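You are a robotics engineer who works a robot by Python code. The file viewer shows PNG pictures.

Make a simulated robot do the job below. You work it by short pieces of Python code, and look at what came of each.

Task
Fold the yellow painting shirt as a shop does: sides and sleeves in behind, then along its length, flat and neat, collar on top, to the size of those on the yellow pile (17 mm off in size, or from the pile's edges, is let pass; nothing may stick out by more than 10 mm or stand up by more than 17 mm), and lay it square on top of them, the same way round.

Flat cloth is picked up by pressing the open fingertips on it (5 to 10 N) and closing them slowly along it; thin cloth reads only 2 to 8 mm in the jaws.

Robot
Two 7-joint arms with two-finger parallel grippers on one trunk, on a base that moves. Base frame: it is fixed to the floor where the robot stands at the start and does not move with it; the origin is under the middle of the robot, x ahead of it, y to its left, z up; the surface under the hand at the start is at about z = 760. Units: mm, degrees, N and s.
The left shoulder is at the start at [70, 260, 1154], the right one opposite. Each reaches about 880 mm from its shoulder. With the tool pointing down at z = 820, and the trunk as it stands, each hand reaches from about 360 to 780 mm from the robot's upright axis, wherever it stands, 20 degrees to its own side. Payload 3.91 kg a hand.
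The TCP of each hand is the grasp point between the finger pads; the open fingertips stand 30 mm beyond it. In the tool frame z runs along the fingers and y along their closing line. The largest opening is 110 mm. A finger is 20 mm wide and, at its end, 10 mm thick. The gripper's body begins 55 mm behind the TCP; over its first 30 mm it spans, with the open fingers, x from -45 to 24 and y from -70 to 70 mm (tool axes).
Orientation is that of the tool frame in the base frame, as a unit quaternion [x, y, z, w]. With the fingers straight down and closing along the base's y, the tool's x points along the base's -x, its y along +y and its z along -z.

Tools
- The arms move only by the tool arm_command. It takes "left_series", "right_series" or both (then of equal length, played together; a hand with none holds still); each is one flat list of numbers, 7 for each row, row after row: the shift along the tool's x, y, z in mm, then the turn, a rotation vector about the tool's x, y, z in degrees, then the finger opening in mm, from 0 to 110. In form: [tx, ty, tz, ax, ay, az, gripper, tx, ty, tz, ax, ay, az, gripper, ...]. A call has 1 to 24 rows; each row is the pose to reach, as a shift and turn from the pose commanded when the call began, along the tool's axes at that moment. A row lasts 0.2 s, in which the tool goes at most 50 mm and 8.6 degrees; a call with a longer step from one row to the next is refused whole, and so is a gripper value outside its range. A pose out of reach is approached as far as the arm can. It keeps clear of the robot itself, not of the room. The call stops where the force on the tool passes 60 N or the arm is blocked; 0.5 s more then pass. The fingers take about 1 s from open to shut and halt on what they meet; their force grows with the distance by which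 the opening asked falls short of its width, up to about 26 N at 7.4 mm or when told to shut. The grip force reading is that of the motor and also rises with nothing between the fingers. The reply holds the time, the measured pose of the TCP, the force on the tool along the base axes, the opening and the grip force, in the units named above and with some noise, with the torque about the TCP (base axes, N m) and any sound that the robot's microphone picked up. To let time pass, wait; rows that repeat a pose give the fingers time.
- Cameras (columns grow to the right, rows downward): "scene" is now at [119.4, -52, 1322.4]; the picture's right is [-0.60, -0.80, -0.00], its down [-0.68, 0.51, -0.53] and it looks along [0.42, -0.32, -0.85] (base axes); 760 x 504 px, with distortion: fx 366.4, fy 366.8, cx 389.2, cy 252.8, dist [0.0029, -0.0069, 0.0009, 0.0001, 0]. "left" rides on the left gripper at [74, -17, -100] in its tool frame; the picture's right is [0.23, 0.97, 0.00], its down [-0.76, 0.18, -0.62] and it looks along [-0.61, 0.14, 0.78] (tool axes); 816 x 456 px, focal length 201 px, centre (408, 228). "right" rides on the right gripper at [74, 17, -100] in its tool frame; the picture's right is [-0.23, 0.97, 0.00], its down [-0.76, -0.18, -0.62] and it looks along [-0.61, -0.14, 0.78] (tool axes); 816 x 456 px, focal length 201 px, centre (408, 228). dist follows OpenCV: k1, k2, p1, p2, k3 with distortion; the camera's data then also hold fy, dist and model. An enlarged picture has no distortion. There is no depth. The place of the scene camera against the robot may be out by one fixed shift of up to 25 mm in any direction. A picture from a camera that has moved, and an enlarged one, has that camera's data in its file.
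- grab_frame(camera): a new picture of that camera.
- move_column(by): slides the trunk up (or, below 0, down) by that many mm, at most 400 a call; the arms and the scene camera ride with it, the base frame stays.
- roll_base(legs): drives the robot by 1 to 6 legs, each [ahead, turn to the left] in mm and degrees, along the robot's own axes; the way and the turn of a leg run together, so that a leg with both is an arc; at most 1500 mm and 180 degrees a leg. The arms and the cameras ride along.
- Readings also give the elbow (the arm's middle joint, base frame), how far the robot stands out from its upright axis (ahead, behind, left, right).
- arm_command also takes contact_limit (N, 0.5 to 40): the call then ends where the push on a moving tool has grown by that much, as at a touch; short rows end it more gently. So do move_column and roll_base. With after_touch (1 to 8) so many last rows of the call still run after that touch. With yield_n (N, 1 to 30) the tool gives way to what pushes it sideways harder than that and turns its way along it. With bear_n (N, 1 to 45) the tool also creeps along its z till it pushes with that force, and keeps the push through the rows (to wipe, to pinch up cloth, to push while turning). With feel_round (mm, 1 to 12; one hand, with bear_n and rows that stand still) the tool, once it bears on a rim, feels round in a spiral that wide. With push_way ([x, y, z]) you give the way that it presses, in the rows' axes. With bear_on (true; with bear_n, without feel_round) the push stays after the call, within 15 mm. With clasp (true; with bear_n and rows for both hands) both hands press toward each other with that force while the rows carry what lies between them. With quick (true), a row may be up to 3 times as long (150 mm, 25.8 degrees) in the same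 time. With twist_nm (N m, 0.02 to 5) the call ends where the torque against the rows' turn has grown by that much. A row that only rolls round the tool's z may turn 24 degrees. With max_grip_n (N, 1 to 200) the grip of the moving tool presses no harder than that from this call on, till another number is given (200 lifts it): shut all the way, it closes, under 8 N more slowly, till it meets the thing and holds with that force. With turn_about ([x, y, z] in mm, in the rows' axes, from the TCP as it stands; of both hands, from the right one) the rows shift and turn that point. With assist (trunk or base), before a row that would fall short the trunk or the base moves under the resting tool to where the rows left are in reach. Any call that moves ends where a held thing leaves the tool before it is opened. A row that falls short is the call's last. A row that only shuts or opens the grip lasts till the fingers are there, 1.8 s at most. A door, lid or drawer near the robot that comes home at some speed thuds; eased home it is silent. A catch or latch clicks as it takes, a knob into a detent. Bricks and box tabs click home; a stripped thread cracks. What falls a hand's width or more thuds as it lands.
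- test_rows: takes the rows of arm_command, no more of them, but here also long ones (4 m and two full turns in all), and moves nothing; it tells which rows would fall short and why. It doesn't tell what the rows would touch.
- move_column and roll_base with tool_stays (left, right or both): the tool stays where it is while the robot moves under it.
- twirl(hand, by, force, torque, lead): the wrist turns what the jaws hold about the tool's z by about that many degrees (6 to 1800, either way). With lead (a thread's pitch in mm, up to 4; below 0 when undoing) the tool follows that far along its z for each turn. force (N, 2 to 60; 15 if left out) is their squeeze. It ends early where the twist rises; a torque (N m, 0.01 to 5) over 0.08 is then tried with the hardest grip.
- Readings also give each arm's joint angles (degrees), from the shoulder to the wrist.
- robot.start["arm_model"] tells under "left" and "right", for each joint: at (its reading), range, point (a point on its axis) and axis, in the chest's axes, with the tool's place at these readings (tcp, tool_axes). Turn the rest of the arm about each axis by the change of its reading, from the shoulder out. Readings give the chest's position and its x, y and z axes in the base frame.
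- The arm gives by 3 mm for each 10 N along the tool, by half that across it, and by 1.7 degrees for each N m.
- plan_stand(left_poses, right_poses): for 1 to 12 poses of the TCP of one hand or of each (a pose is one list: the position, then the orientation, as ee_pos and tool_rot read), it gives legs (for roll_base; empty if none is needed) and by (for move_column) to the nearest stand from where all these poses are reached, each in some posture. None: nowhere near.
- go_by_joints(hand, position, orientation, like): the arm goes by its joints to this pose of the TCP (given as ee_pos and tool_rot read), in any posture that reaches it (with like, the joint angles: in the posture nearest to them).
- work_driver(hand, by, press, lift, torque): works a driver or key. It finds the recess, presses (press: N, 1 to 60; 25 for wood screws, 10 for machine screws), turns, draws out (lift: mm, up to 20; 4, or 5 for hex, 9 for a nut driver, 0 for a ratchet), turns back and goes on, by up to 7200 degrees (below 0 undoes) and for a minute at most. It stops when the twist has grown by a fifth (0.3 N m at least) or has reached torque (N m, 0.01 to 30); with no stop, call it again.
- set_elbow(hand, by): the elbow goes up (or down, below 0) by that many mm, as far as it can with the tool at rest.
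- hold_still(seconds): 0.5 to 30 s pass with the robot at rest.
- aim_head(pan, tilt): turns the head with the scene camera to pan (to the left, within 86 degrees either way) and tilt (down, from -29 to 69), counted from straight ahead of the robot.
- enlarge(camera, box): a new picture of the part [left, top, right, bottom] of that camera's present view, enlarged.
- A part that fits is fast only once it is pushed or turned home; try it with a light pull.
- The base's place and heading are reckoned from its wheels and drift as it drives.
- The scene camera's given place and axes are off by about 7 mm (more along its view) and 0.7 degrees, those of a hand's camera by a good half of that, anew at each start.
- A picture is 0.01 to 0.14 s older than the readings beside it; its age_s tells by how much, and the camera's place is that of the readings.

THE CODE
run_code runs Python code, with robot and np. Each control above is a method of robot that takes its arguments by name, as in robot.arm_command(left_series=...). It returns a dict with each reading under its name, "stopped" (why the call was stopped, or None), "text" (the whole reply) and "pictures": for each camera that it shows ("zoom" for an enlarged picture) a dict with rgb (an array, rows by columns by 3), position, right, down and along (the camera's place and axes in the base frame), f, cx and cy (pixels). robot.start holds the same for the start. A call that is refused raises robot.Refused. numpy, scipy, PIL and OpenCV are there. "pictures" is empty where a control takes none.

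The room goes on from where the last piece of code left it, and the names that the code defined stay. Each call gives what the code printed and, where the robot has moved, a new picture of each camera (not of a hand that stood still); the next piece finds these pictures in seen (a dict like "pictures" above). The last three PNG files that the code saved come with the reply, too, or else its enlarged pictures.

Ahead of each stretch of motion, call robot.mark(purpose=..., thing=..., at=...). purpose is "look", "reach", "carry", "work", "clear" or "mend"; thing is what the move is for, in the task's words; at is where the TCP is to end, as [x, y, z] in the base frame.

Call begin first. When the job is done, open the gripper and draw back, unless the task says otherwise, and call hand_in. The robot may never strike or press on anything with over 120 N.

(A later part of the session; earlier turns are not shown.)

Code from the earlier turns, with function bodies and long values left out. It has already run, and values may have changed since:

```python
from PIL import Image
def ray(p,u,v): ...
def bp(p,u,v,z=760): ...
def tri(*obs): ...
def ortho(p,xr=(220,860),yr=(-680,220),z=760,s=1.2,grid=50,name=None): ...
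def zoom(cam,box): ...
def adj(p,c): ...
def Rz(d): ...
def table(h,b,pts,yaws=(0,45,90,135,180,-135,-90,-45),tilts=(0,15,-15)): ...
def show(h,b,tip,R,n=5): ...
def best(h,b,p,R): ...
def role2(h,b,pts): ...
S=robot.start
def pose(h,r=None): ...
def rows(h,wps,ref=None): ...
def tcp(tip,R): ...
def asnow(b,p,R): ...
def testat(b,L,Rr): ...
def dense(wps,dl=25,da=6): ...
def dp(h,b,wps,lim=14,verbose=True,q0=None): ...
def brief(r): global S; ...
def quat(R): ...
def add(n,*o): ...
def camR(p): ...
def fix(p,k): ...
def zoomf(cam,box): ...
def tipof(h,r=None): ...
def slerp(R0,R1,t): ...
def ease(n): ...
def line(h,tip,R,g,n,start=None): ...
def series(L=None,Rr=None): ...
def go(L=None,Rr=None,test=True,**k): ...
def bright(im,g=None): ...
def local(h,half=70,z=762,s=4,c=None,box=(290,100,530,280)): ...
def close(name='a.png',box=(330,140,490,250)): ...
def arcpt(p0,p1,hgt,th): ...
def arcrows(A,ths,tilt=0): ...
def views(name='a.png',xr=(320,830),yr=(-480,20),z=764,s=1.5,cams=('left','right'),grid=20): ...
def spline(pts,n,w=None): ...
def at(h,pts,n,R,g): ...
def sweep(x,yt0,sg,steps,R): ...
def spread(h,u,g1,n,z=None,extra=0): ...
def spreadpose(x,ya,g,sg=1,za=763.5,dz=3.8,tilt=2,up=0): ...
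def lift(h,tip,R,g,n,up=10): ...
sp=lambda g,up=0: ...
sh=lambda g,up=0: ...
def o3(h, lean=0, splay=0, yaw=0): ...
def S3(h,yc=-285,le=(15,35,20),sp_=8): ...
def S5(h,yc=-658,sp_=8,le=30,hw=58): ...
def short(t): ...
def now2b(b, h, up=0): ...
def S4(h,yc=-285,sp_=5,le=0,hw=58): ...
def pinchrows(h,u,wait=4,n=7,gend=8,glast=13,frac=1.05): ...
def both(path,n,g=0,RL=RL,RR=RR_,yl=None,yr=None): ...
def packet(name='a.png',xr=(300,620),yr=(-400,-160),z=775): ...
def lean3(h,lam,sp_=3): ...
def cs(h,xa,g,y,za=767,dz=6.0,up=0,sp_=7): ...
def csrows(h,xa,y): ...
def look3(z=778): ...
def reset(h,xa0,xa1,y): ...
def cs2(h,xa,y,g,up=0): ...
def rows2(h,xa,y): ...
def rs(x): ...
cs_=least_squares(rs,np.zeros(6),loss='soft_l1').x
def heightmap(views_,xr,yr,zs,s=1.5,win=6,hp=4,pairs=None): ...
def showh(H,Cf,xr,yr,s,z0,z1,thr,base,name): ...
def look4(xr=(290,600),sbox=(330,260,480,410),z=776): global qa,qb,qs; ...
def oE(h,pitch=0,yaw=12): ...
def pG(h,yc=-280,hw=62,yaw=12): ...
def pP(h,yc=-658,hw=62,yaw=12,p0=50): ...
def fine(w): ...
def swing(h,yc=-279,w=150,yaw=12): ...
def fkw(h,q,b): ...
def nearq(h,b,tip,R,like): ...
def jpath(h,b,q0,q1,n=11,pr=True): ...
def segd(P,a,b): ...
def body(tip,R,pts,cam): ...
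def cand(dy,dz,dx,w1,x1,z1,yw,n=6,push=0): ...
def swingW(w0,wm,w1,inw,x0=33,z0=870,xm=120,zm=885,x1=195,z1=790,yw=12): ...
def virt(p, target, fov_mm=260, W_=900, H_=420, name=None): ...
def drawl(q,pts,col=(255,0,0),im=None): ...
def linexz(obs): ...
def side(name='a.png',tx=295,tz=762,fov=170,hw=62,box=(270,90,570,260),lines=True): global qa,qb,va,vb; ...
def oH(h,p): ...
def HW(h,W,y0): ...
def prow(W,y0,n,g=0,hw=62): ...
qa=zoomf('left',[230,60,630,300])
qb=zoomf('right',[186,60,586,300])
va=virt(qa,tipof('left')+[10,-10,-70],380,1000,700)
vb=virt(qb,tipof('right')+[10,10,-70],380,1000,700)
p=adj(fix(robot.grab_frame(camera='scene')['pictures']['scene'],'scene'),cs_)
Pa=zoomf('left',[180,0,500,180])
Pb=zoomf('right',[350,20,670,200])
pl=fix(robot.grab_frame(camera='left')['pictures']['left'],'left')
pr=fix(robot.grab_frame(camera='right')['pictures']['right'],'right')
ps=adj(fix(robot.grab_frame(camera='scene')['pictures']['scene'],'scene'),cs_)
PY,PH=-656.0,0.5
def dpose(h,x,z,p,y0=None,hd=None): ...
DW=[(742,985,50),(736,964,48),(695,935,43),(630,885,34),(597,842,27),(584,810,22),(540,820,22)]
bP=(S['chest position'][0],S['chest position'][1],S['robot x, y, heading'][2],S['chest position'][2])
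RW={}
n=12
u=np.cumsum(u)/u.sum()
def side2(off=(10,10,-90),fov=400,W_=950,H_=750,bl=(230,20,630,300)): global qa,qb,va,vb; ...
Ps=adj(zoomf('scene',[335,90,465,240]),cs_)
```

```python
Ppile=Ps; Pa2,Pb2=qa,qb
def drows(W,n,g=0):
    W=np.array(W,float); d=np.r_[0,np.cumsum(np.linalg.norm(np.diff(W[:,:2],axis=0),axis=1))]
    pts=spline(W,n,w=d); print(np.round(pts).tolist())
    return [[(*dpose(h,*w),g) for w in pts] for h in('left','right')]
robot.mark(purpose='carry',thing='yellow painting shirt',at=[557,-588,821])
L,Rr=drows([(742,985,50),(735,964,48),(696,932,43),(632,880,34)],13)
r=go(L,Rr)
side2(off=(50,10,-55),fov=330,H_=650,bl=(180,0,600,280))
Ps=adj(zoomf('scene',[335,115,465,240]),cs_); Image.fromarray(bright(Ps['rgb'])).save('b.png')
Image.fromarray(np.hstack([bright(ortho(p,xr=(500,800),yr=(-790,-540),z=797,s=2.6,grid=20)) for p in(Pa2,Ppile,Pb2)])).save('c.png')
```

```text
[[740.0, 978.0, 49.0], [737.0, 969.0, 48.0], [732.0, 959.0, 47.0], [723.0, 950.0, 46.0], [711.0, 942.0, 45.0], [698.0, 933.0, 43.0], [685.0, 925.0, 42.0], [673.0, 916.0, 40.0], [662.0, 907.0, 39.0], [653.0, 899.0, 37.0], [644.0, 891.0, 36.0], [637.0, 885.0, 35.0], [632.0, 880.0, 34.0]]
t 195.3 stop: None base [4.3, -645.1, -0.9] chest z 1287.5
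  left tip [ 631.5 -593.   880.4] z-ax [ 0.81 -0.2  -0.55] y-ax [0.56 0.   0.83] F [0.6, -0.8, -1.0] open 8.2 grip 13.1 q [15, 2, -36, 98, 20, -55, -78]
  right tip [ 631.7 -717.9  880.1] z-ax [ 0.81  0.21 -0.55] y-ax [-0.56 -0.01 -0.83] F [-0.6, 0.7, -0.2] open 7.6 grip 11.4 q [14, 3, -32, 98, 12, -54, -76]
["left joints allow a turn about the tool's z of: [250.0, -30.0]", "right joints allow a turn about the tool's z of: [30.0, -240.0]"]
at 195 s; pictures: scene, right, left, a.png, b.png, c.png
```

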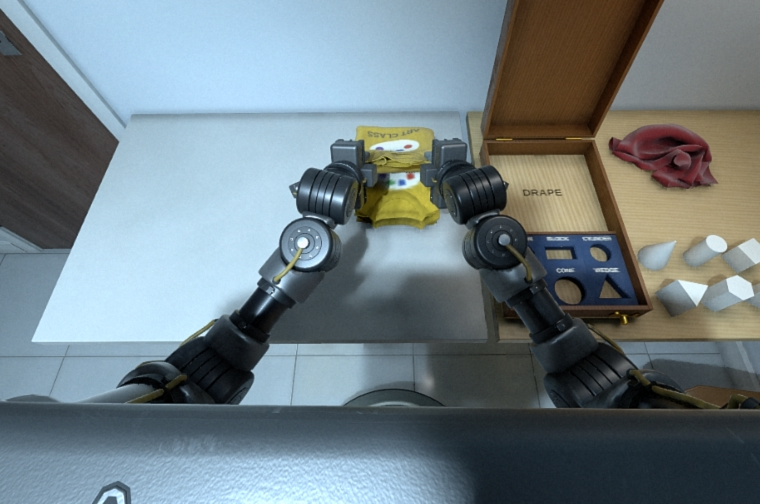

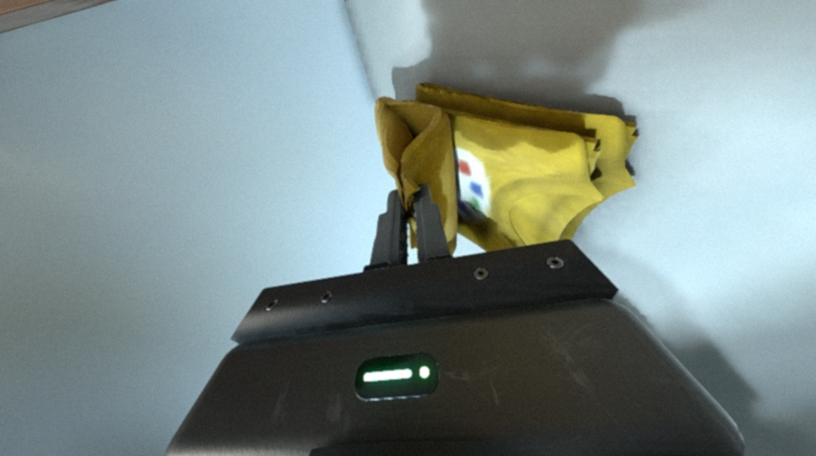

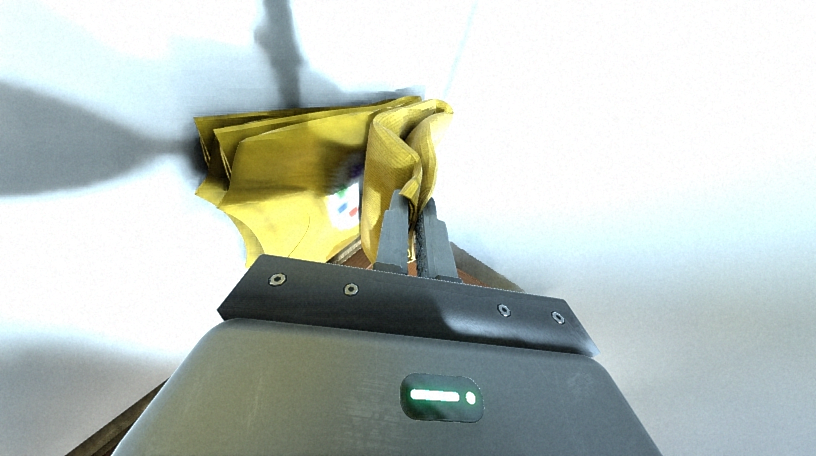

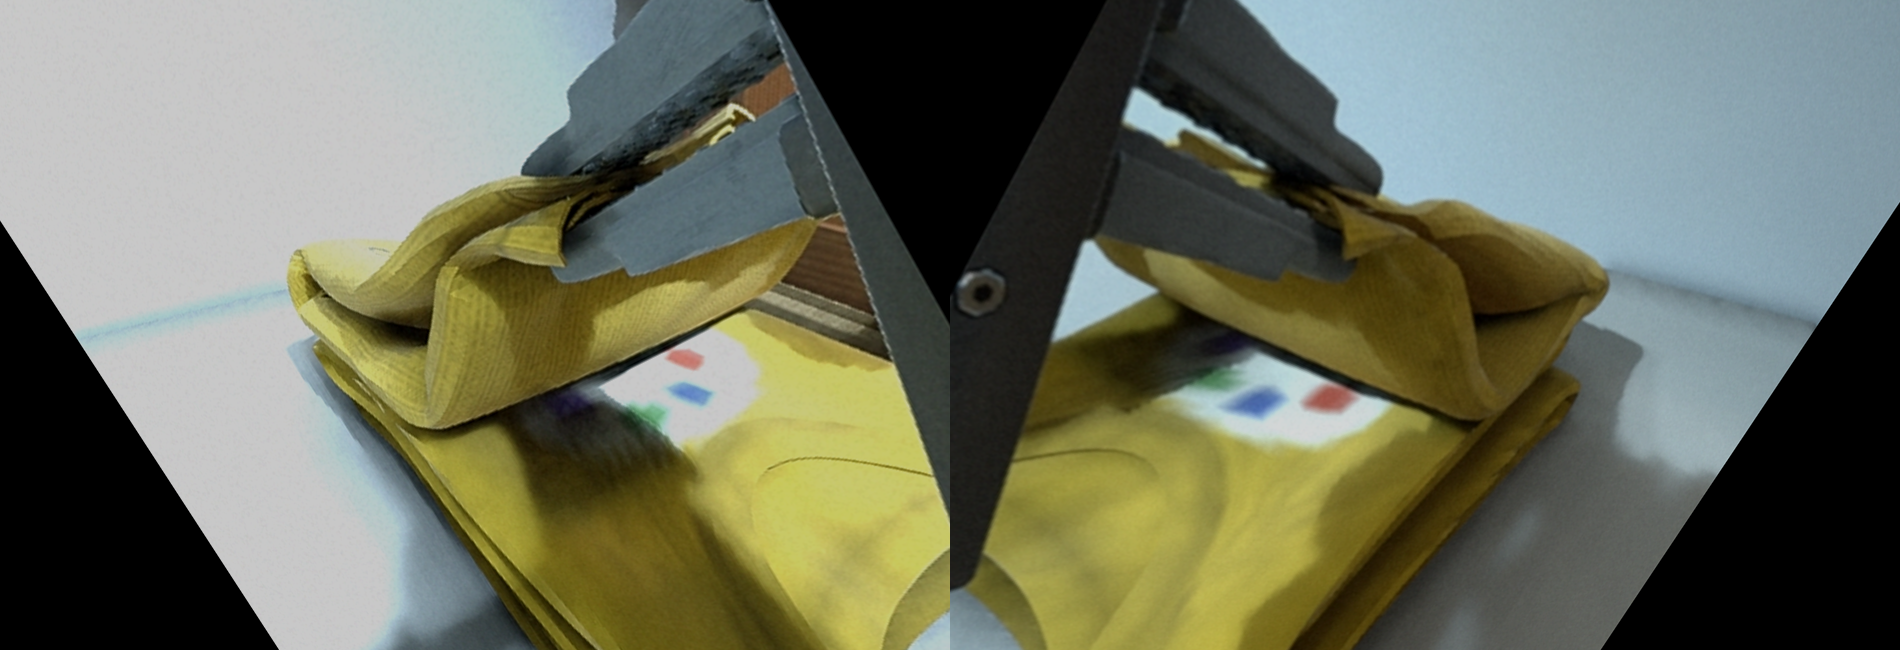

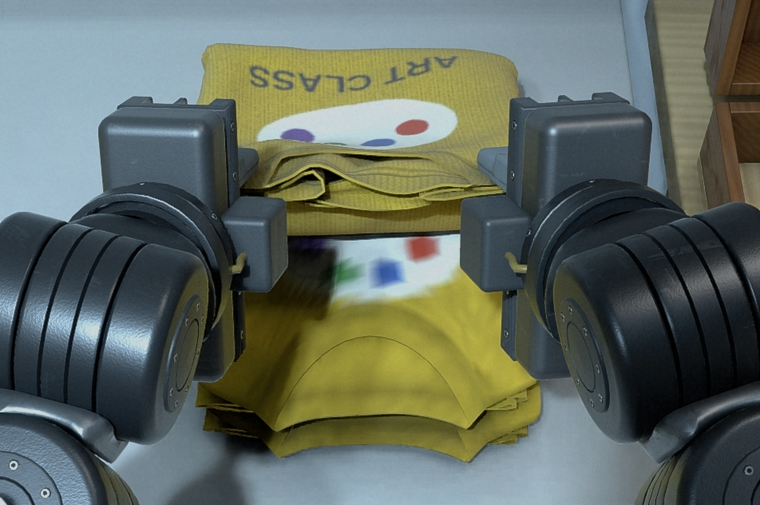

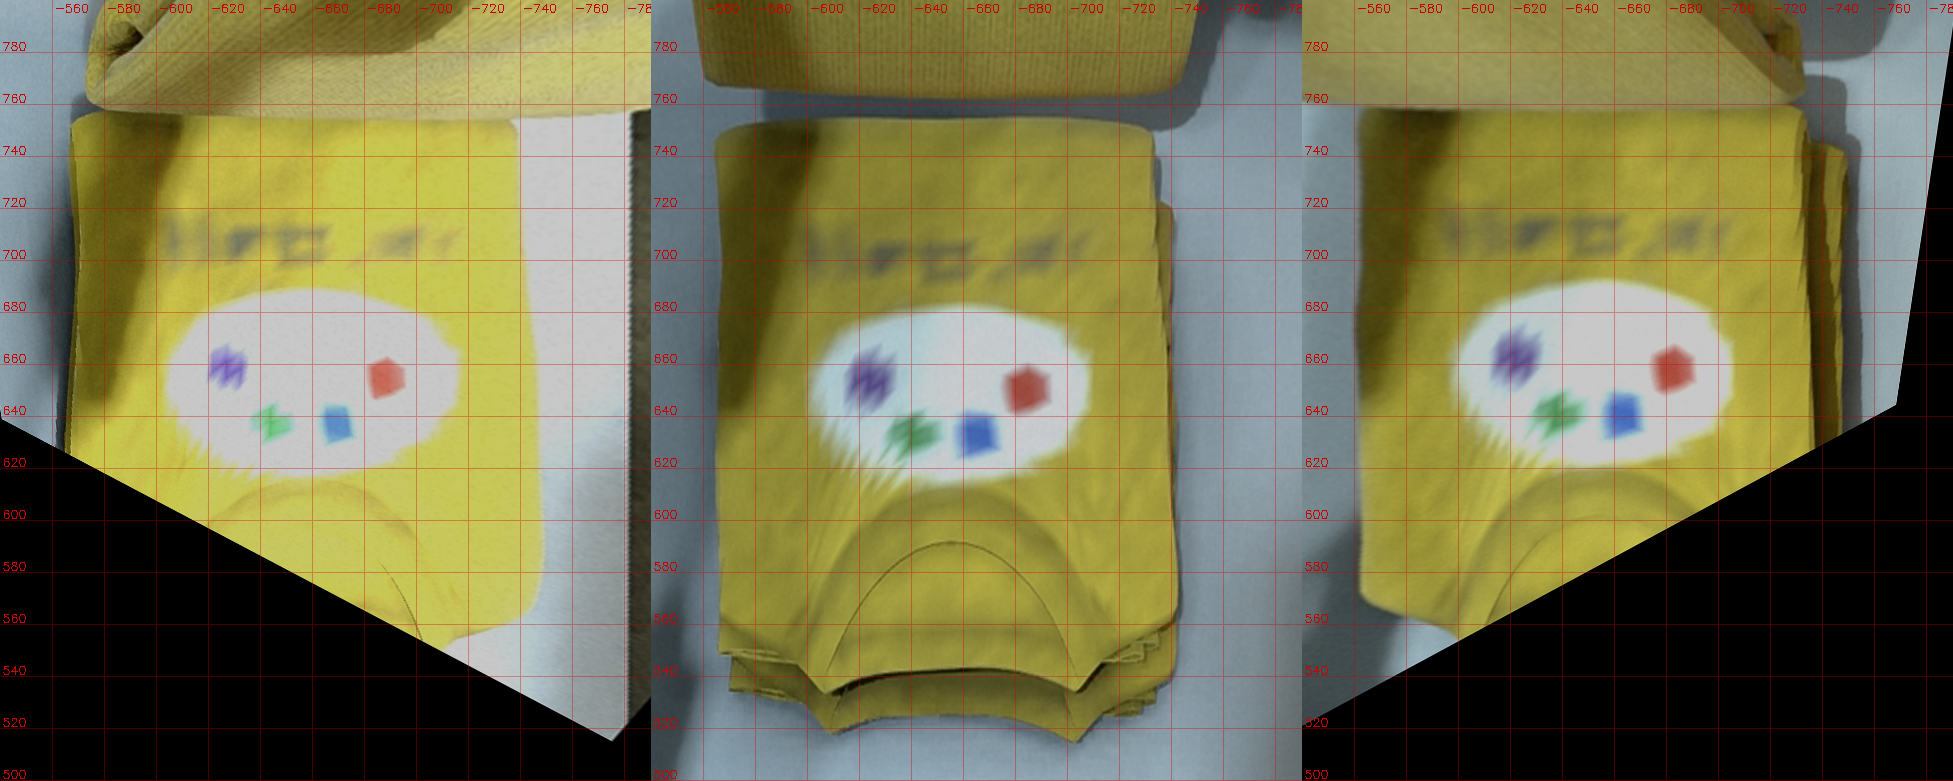

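```python
L,Rr=drows([(632,880,34),(607,858,29),(589,830,24)],8)
r=go(L,Rr)
side2(off=(70,10,-20),fov=300,H_=560,bl=(200,40,600,280))
Ps=adj(zoomf('scene',[335,115,465,240]),cs_); Image.fromarray(bright(Ps['rgb'])).save('b.png')
```

```text
[[628.0, 877.0, 33.0], [621.0, 872.0, 32.0], [614.0, 865.0, 31.0], [607.0, 858.0, 29.0], [601.0, 850.0, 27.0], [596.0, 842.0, 26.0], [592.0, 835.0, 25.0], [589.0, 830.0, 24.0]]
t 197.4 stop: None base [4.3, -645.1, -0.9] chest z 1287.5
  left tip [ 588.3 -593.4  829.8] z-ax [ 0.89 -0.2  -0.4 ] y-ax [0.41 0.   0.91] F [0.6, -0.9, -0.4] open 8.2 grip 13.2 q [6, 5, -42, 94, 28, -32, -80]
  right tip [ 589.8 -718.5  829.9] z-ax [ 0.89  0.22 -0.4 ] y-ax [-0.41 -0.01 -0.91] F [0.2, 0.5, -0.4] open 7.6 grip 11.5 q [5, 5, -36, 95, 19, -32, -80]
["left joints allow a turn about the tool's z of: [170.0, -70.0]", "right joints allow a turn about the tool's z of: [70.0, -170.0]"]
at 199 s; pictures: scene, right, left, a.png, b.png
```

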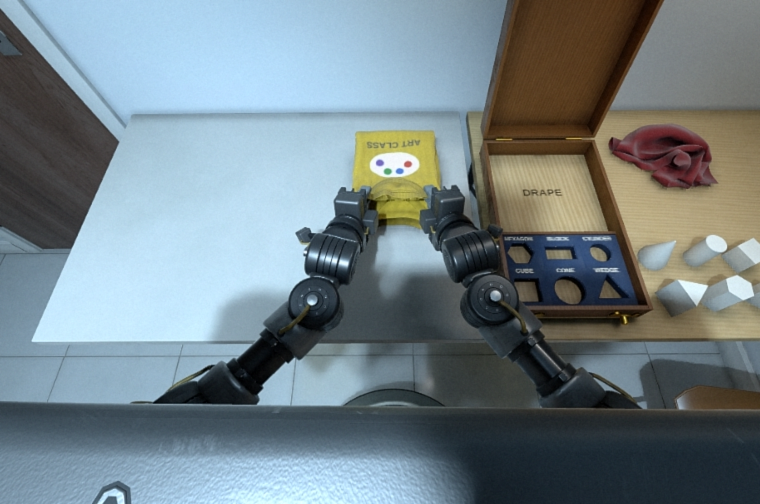

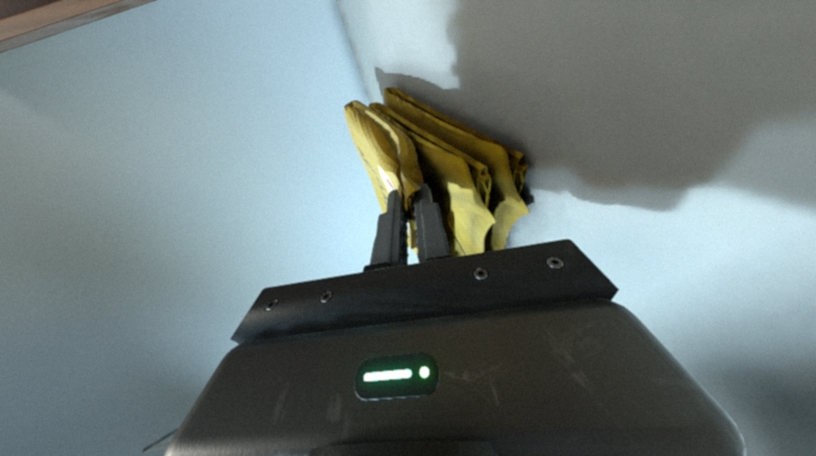

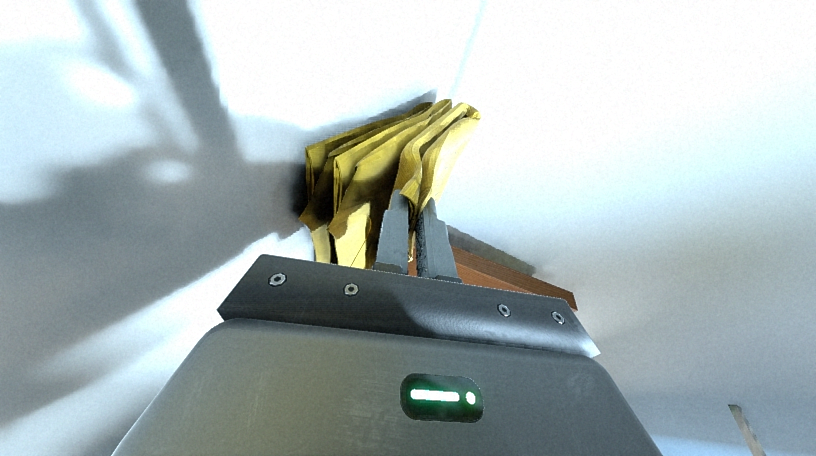

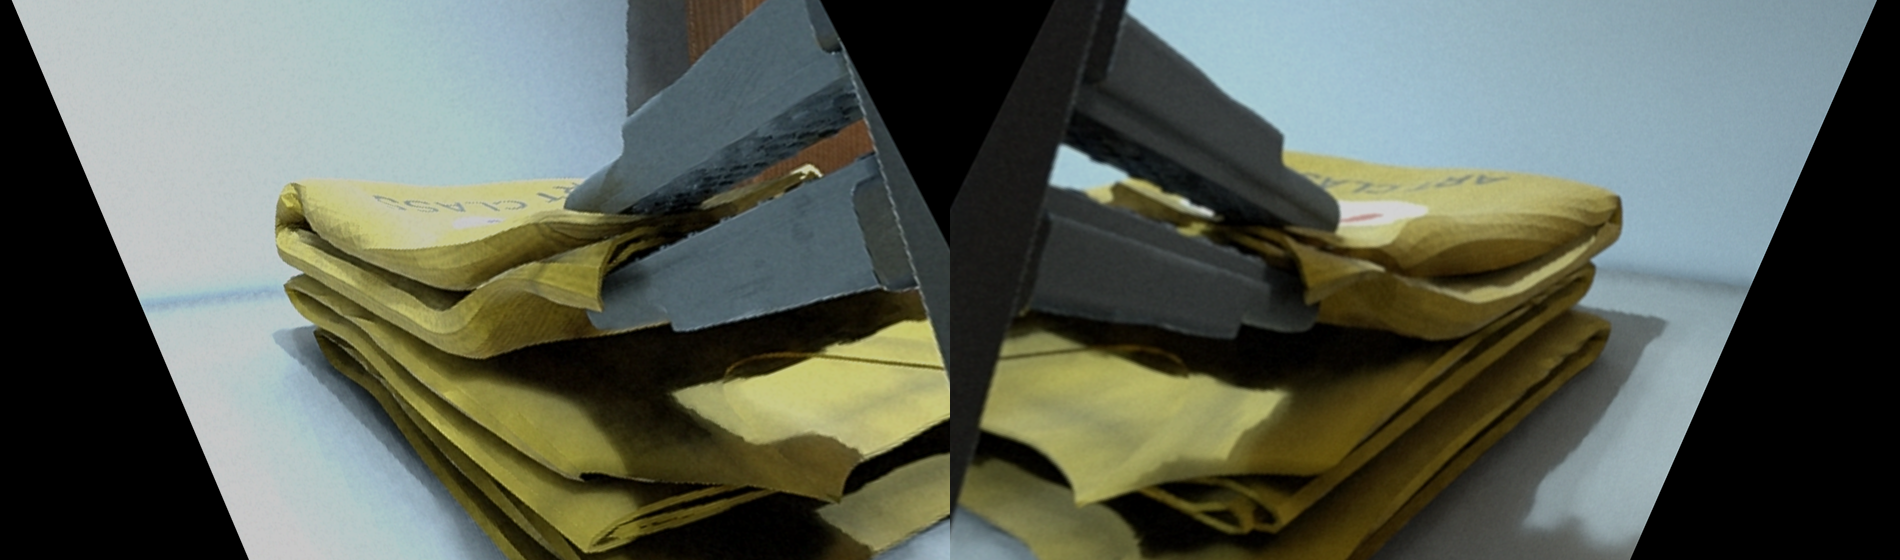

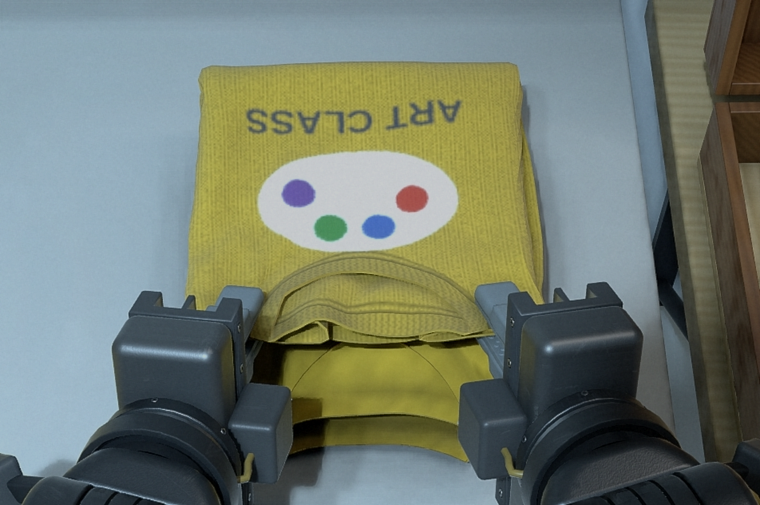

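```python
print('fold L',tri((va,293,184),(Ps,205,67)),'fold R',tri((vb,668,196),(Ps,515,64)))
print('pile far L',tri((va,287,286),(Ppile,238,177)),'R',tri((vb,643,265),(Ppile,481,176)))
print('pile colL',tri((va,840,499),(Ppile,295,442)),'colR',tri((vb,131,503),(Ppile,451,441)))
print('pile shL',tri((va,583,474),(Ppile,229,404)),'shR',tri((vb,345,487),(Ppile,511,398)))
def aty(v,u,w,y):
    d=ray(v,u,w); return (v['position']+d*(y-v['position'][1])/d[1]).round(1)
print('L side y=-566: fold mid',aty(va,276,235,-566),'top',aty(va,293,184,-566),'pile',aty(va,284,290,-566))
print('R side y=-737: fold mid',aty(vb,672,215,-737),'top',aty(vb,668,196,-737),'pile',aty(vb,645,272,-737))
```

```text
fold L (array([ 741.44483146, -569.21048189,  836.73069008]), [2.4, 2.4]) fold R (array([ 754.59558022, -739.48115679,  827.07177152]), [1.5, 1.5])
pile far L (array([ 749.73145391, -567.41274792,  794.89978883]), [1.8, 1.8]) R (array([ 746.85540117, -733.71037648,  799.53840261]), [1.3, 1.3])
pile colL (array([ 538.46679591, -607.77289239,  791.29838179]), [0.6, 0.6]) colR (array([ 541.57719322, -703.91287216,  790.78801366]), [3.0, 3.0])
pile shL (array([ 561.69345556, -567.15413658,  797.38207658]), [0.1, 0.1]) shR (array([ 563.36973217, -740.71053687,  798.09431002]), [0.8, 0.8])
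L side y=-566: fold mid [ 750.1 -566.   815.2] top [ 722.7 -566.   837.2] pile [ 743.2 -566.   794. ]
R side y=-737: fold mid [ 776.7 -737.   816.7] top [ 768.4 -737.   825.9] pile [ 743.5 -737.   798.4]
at 199 s; pictures: none, as the robot has not moved
```

```python
L,Rr=drows([(589,830,24),(583.5,821,23),(580,812.5,22)],5)
r=go(L,Rr,contact_limit=6)
side2(off=(70,10,-5),fov=300,H_=500,bl=(200,40,600,280))
Ps=adj(zoomf('scene',[335,115,465,240]),cs_); Image.fromarray(bright(Ps['rgb'])).save('b.png')
```

```text
[[587.0, 827.0, 24.0], [585.0, 824.0, 23.0], [583.0, 819.0, 23.0], [581.0, 815.0, 22.0], [580.0, 812.0, 22.0]]
t 201.0 stop: stopped in row 5 (left hand): the force on the tool changed by as much as was asked; the commanded pose now lies on the row's line, as far along as the tool got base [4.2, -645.1, -0.9] chest z 1287.4
  left tip [ 579.7 -594.8  813.8] z-ax [ 0.91 -0.2  -0.36] y-ax [0.37 0.   0.93] F [-0.5, -0.5, 1.0] open 8.0 grip 13.2 q [5, 5, -43, 91, 29, -26, -79]
  right tip [ 580.9 -718.1  814. ] z-ax [ 0.9   0.22 -0.37] y-ax [-0.38 -0.01 -0.93] F [0.1, 0.7, -0.3] open 7.6 grip 11.3 q [3, 5, -37, 93, 20, -26, -80]
["left joints allow a turn about the tool's z of: [160.0, -80.0]", "right joints allow a turn about the tool's z of: [70.0, -160.0]", "stopped in row 5 (left hand): the force on the tool changed by as much as was asked; the commanded pose now lies on the row's line, as far along as the tool got"]
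at 203 s; pictures: scene, right, left, a.png, b.png
```

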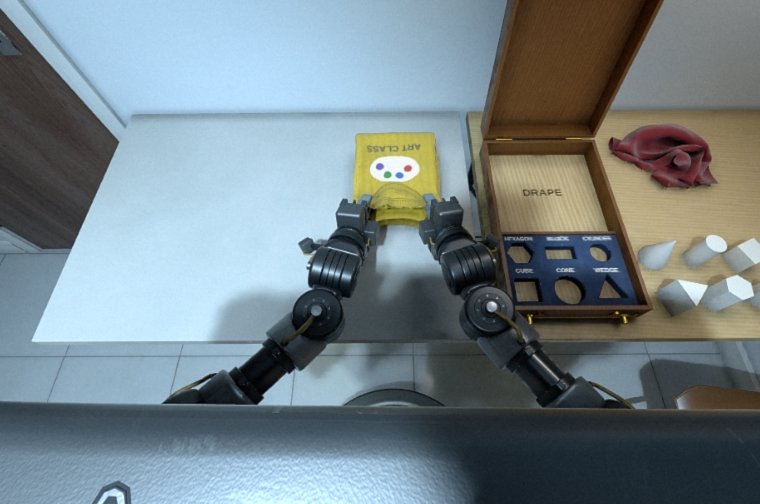

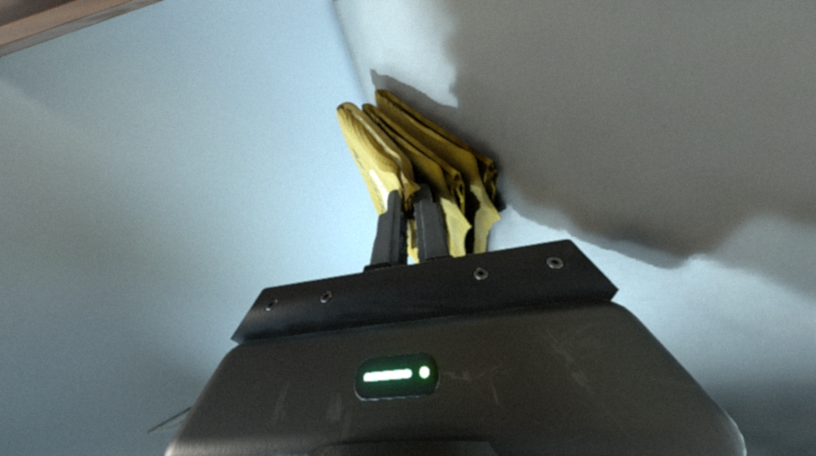

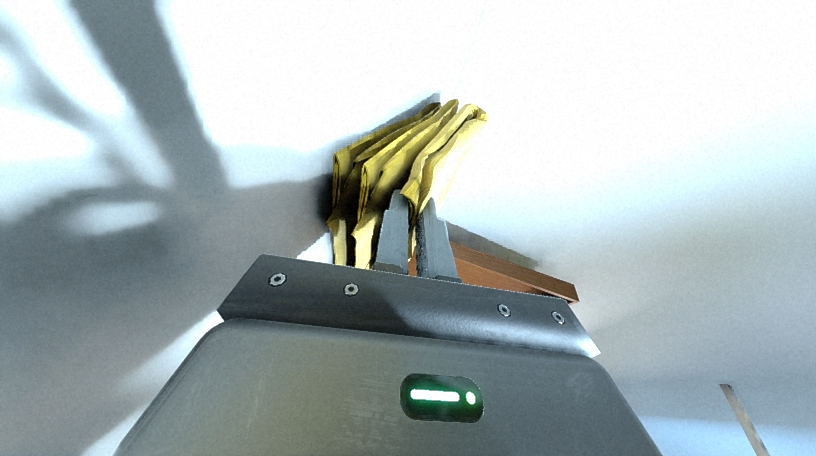

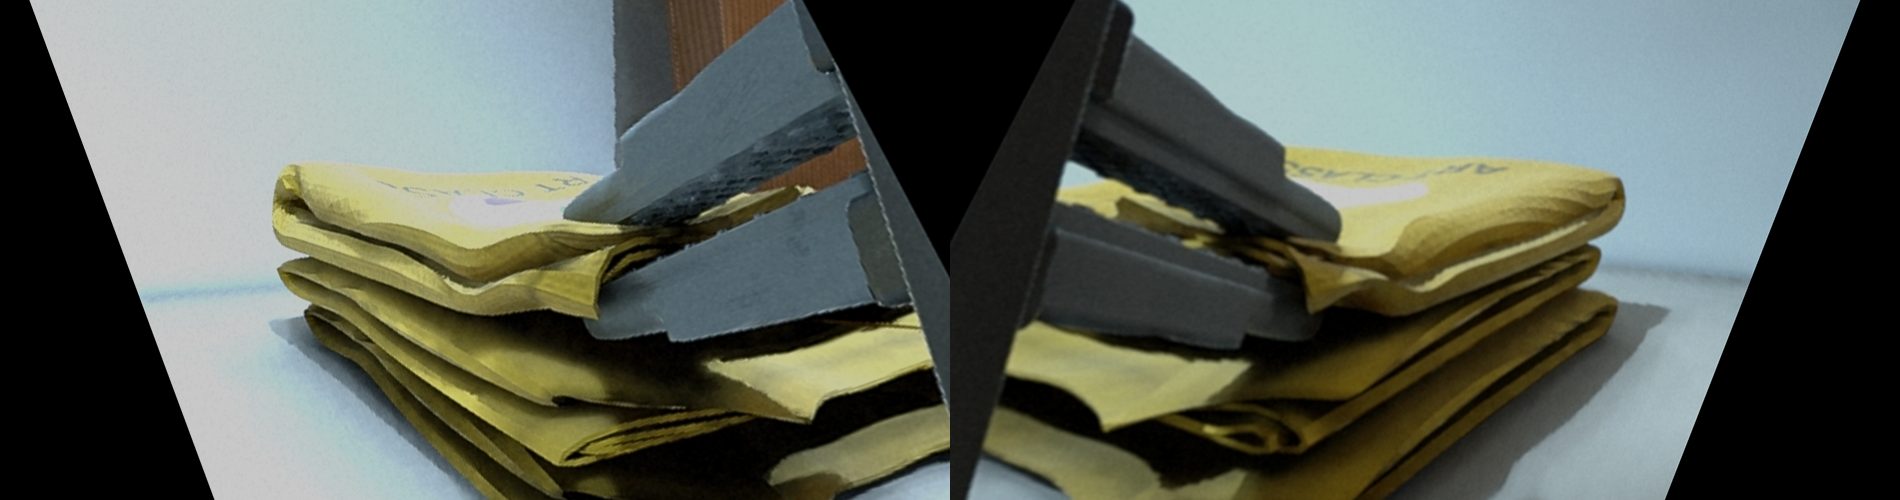

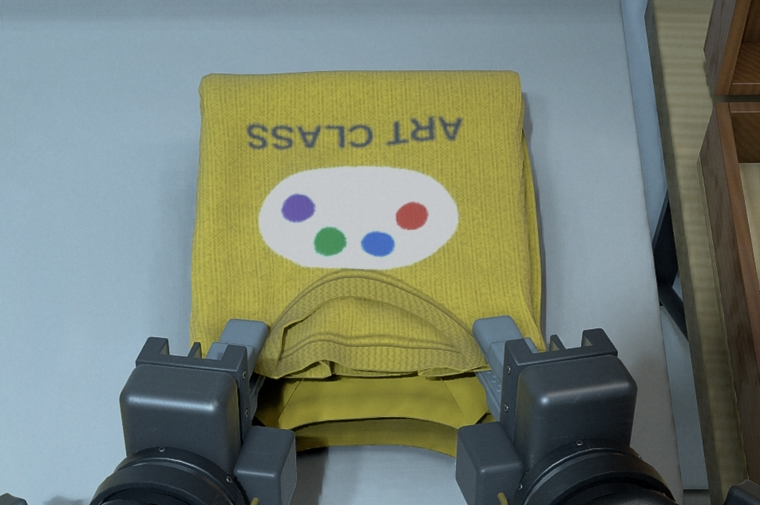

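```python
robot.mark(purpose='clear',thing='yellow painting shirt',at=[490,-580,850])
RW={}
for h,sg in(('left',1),('right',-1)):
    t=tipof(h);R=pose(h)[1]; up=R[:,1]*sg; rr=[]
    for g,dx,dz,dy in[(14,0,1.5,0),(20,0,1.5,0),(27,0,1.5,0),(27,-3,1.5,0),(27,-9,1.5,0.5),(27,-16,1.5,1),(27,-24,1.5,2),(27,-33,1.5,3),(27,-43,2.5,4),(27,-55,7,6),(27,-66,14,8)]:
        rr.append((t+up*(g-8)/2+[dx,sg*dy,dz],R,g))
    RW[h]=rr
r=go(RW['left'],RW['right'])
side2(off=(120,10,-25),fov=330,H_=480,bl=(230,60,560,250))
Ps=adj(zoomf('scene',[335,115,465,240]),cs_); Image.fromarray(bright(Ps['rgb'])).save('b.png')
```

```text
t 207.0 stop: None base [4.3, -645.1, -0.9] chest z 1287.4
  left tip [ 517.6 -586.2  837.1] z-ax [ 0.91 -0.2  -0.37] y-ax [0.38 0.   0.93] F [0.3, -0.9, -0.3] open 27.4 grip 0.1 q [-3, 8, -45, 105, 35, -29, -87]
  right tip [ 518.1 -725.8  837. ] z-ax [ 0.9   0.22 -0.37] y-ax [-0.37 -0.   -0.93] F [-0.6, 0.4, -0.4] open 26.8 grip 0.0 q [-5, 8, -39, 106, 25, -29, -86]
["left joints allow a turn about the tool's z of: [100.0, -120.0]", "right joints allow a turn about the tool's z of: [110.0, -100.0]"]
at 207 s; pictures: scene, right, left, a.png, b.png
```

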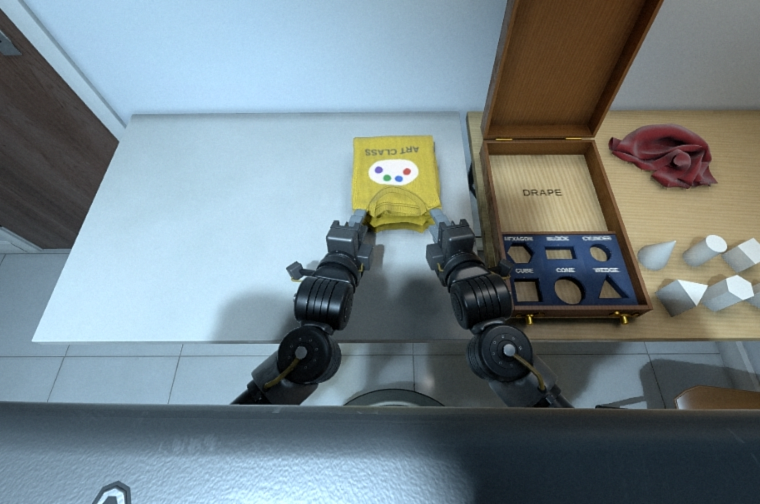

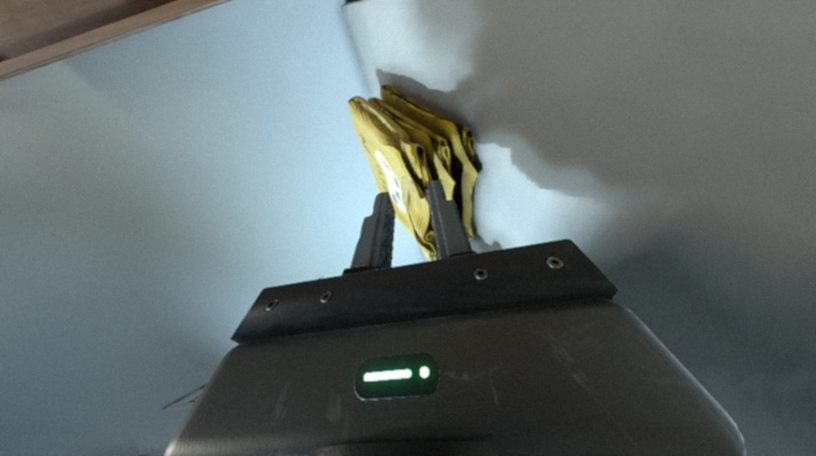

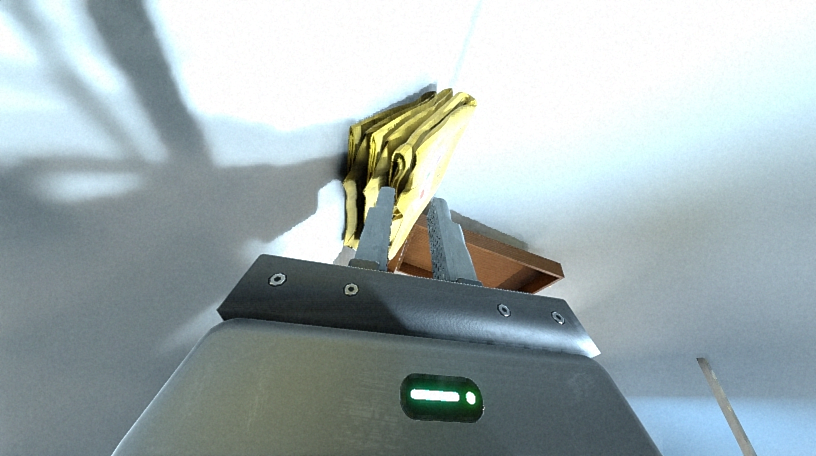

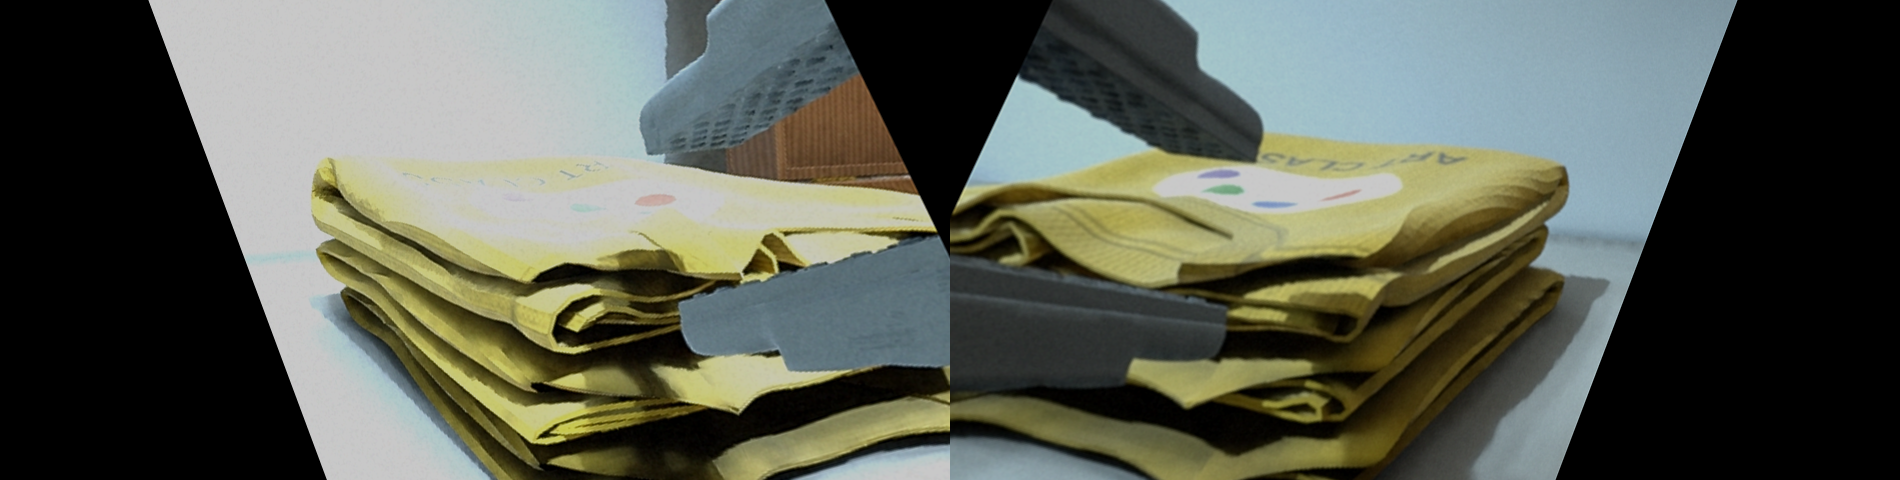

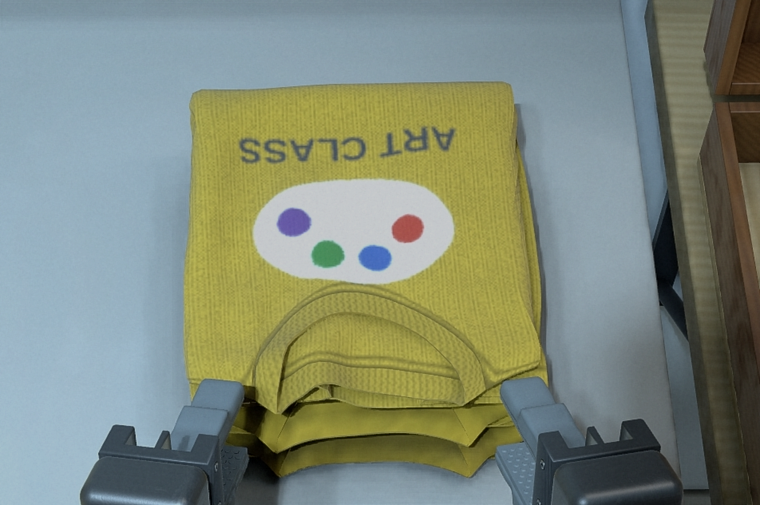

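```python
for n,obs in dict(farL=[(va,325,158),(Ps,194,92)],farR=[(vb,613,167),(Ps,510,84)],colL=[(va,742,275),(Ps,279,414)],colR=[(vb,230,272),(Ps,465,406)],
   shL=[(va,533,281),(Ps,188,380)],shR=[(vb,415,260),(Ps,540,360)],hemR=[(vb,408,312),(Ps,546,380)],
   pcolL=[(va,738,413),(Ps,274,452)],pcolR=[(vb,237,407),(Ps,468,447)],
   red=[(va,655,200),(vb,392,195),(Ps,407,228)],green=[(va,583,208),(vb,275,189),(Ps,327,254)],purple=[(va,515,198),(vb,267,174),(Ps,294,222)],blue=[(vb,325,204),(Ps,375,258)]).items():
    X,e=tri(*obs); print(n,X.round(1),e)
qa=zoomf('left',[330,70,500,200]); qb=zoomf('right',[330,70,500,200])
va2=virt(qa,(640,-566,800),200,1000,520); vb2=virt(qb,(640,-740,800),200,1000,520)
Image.fromarray(np.hstack([bright(va2['rgb']),bright(vb2['rgb'])])).save('a.png')
Ps2=adj(zoomf('scene',[345,125,450,235]),cs_); Image.fromarray(bright(Ps2['rgb'])).resize((1520,1010),Image.LANCZOS).save('b.png')
Image.fromarray(np.hstack([bright(ortho(Ppile,xr=(500,800),yr=(-790,-530),z=797,s=2.8,grid=20)),bright(ortho(Ps,xr=(500,800),yr=(-790,-530),z=820,s=2.8,grid=20))])).save('c.png')
```

```text
farL [ 723.5 -563.8  836.6] [2.2, 2.2]
farR [ 739.2 -735.5  827.2] [1.1, 1.1]
colL [ 527.6 -609.8  821.6] [0.1, 0.1]
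colR [ 533.  -701.9  822.6] [2.1, 2.1]
shL [ 546.6 -565.7  821.4] [1.8, 1.8]
shR [ 556.1 -739.   825.3] [0.3, 0.3]
hemR [ 549.7 -741.9  815.5] [0.9, 0.9]
pcolL [ 523.4 -606.4  791.7] [0.7, 0.7]
pcolR [ 528.6 -705.3  791.7] [2.2, 2.2]
red [ 643.3 -677.2  822.4] [1.6, 2.8, 2.0]
green [ 627.8 -634.5  823.3] [1.2, 3.6, 2.8]
purple [ 645.6 -616.7  826.2] [1.5, 3.0, 1.8]
blue [ 625.4 -659.7  821.4] [2.2, 2.2]
at 207 s; pictures: a.png, b.png, c.png
```

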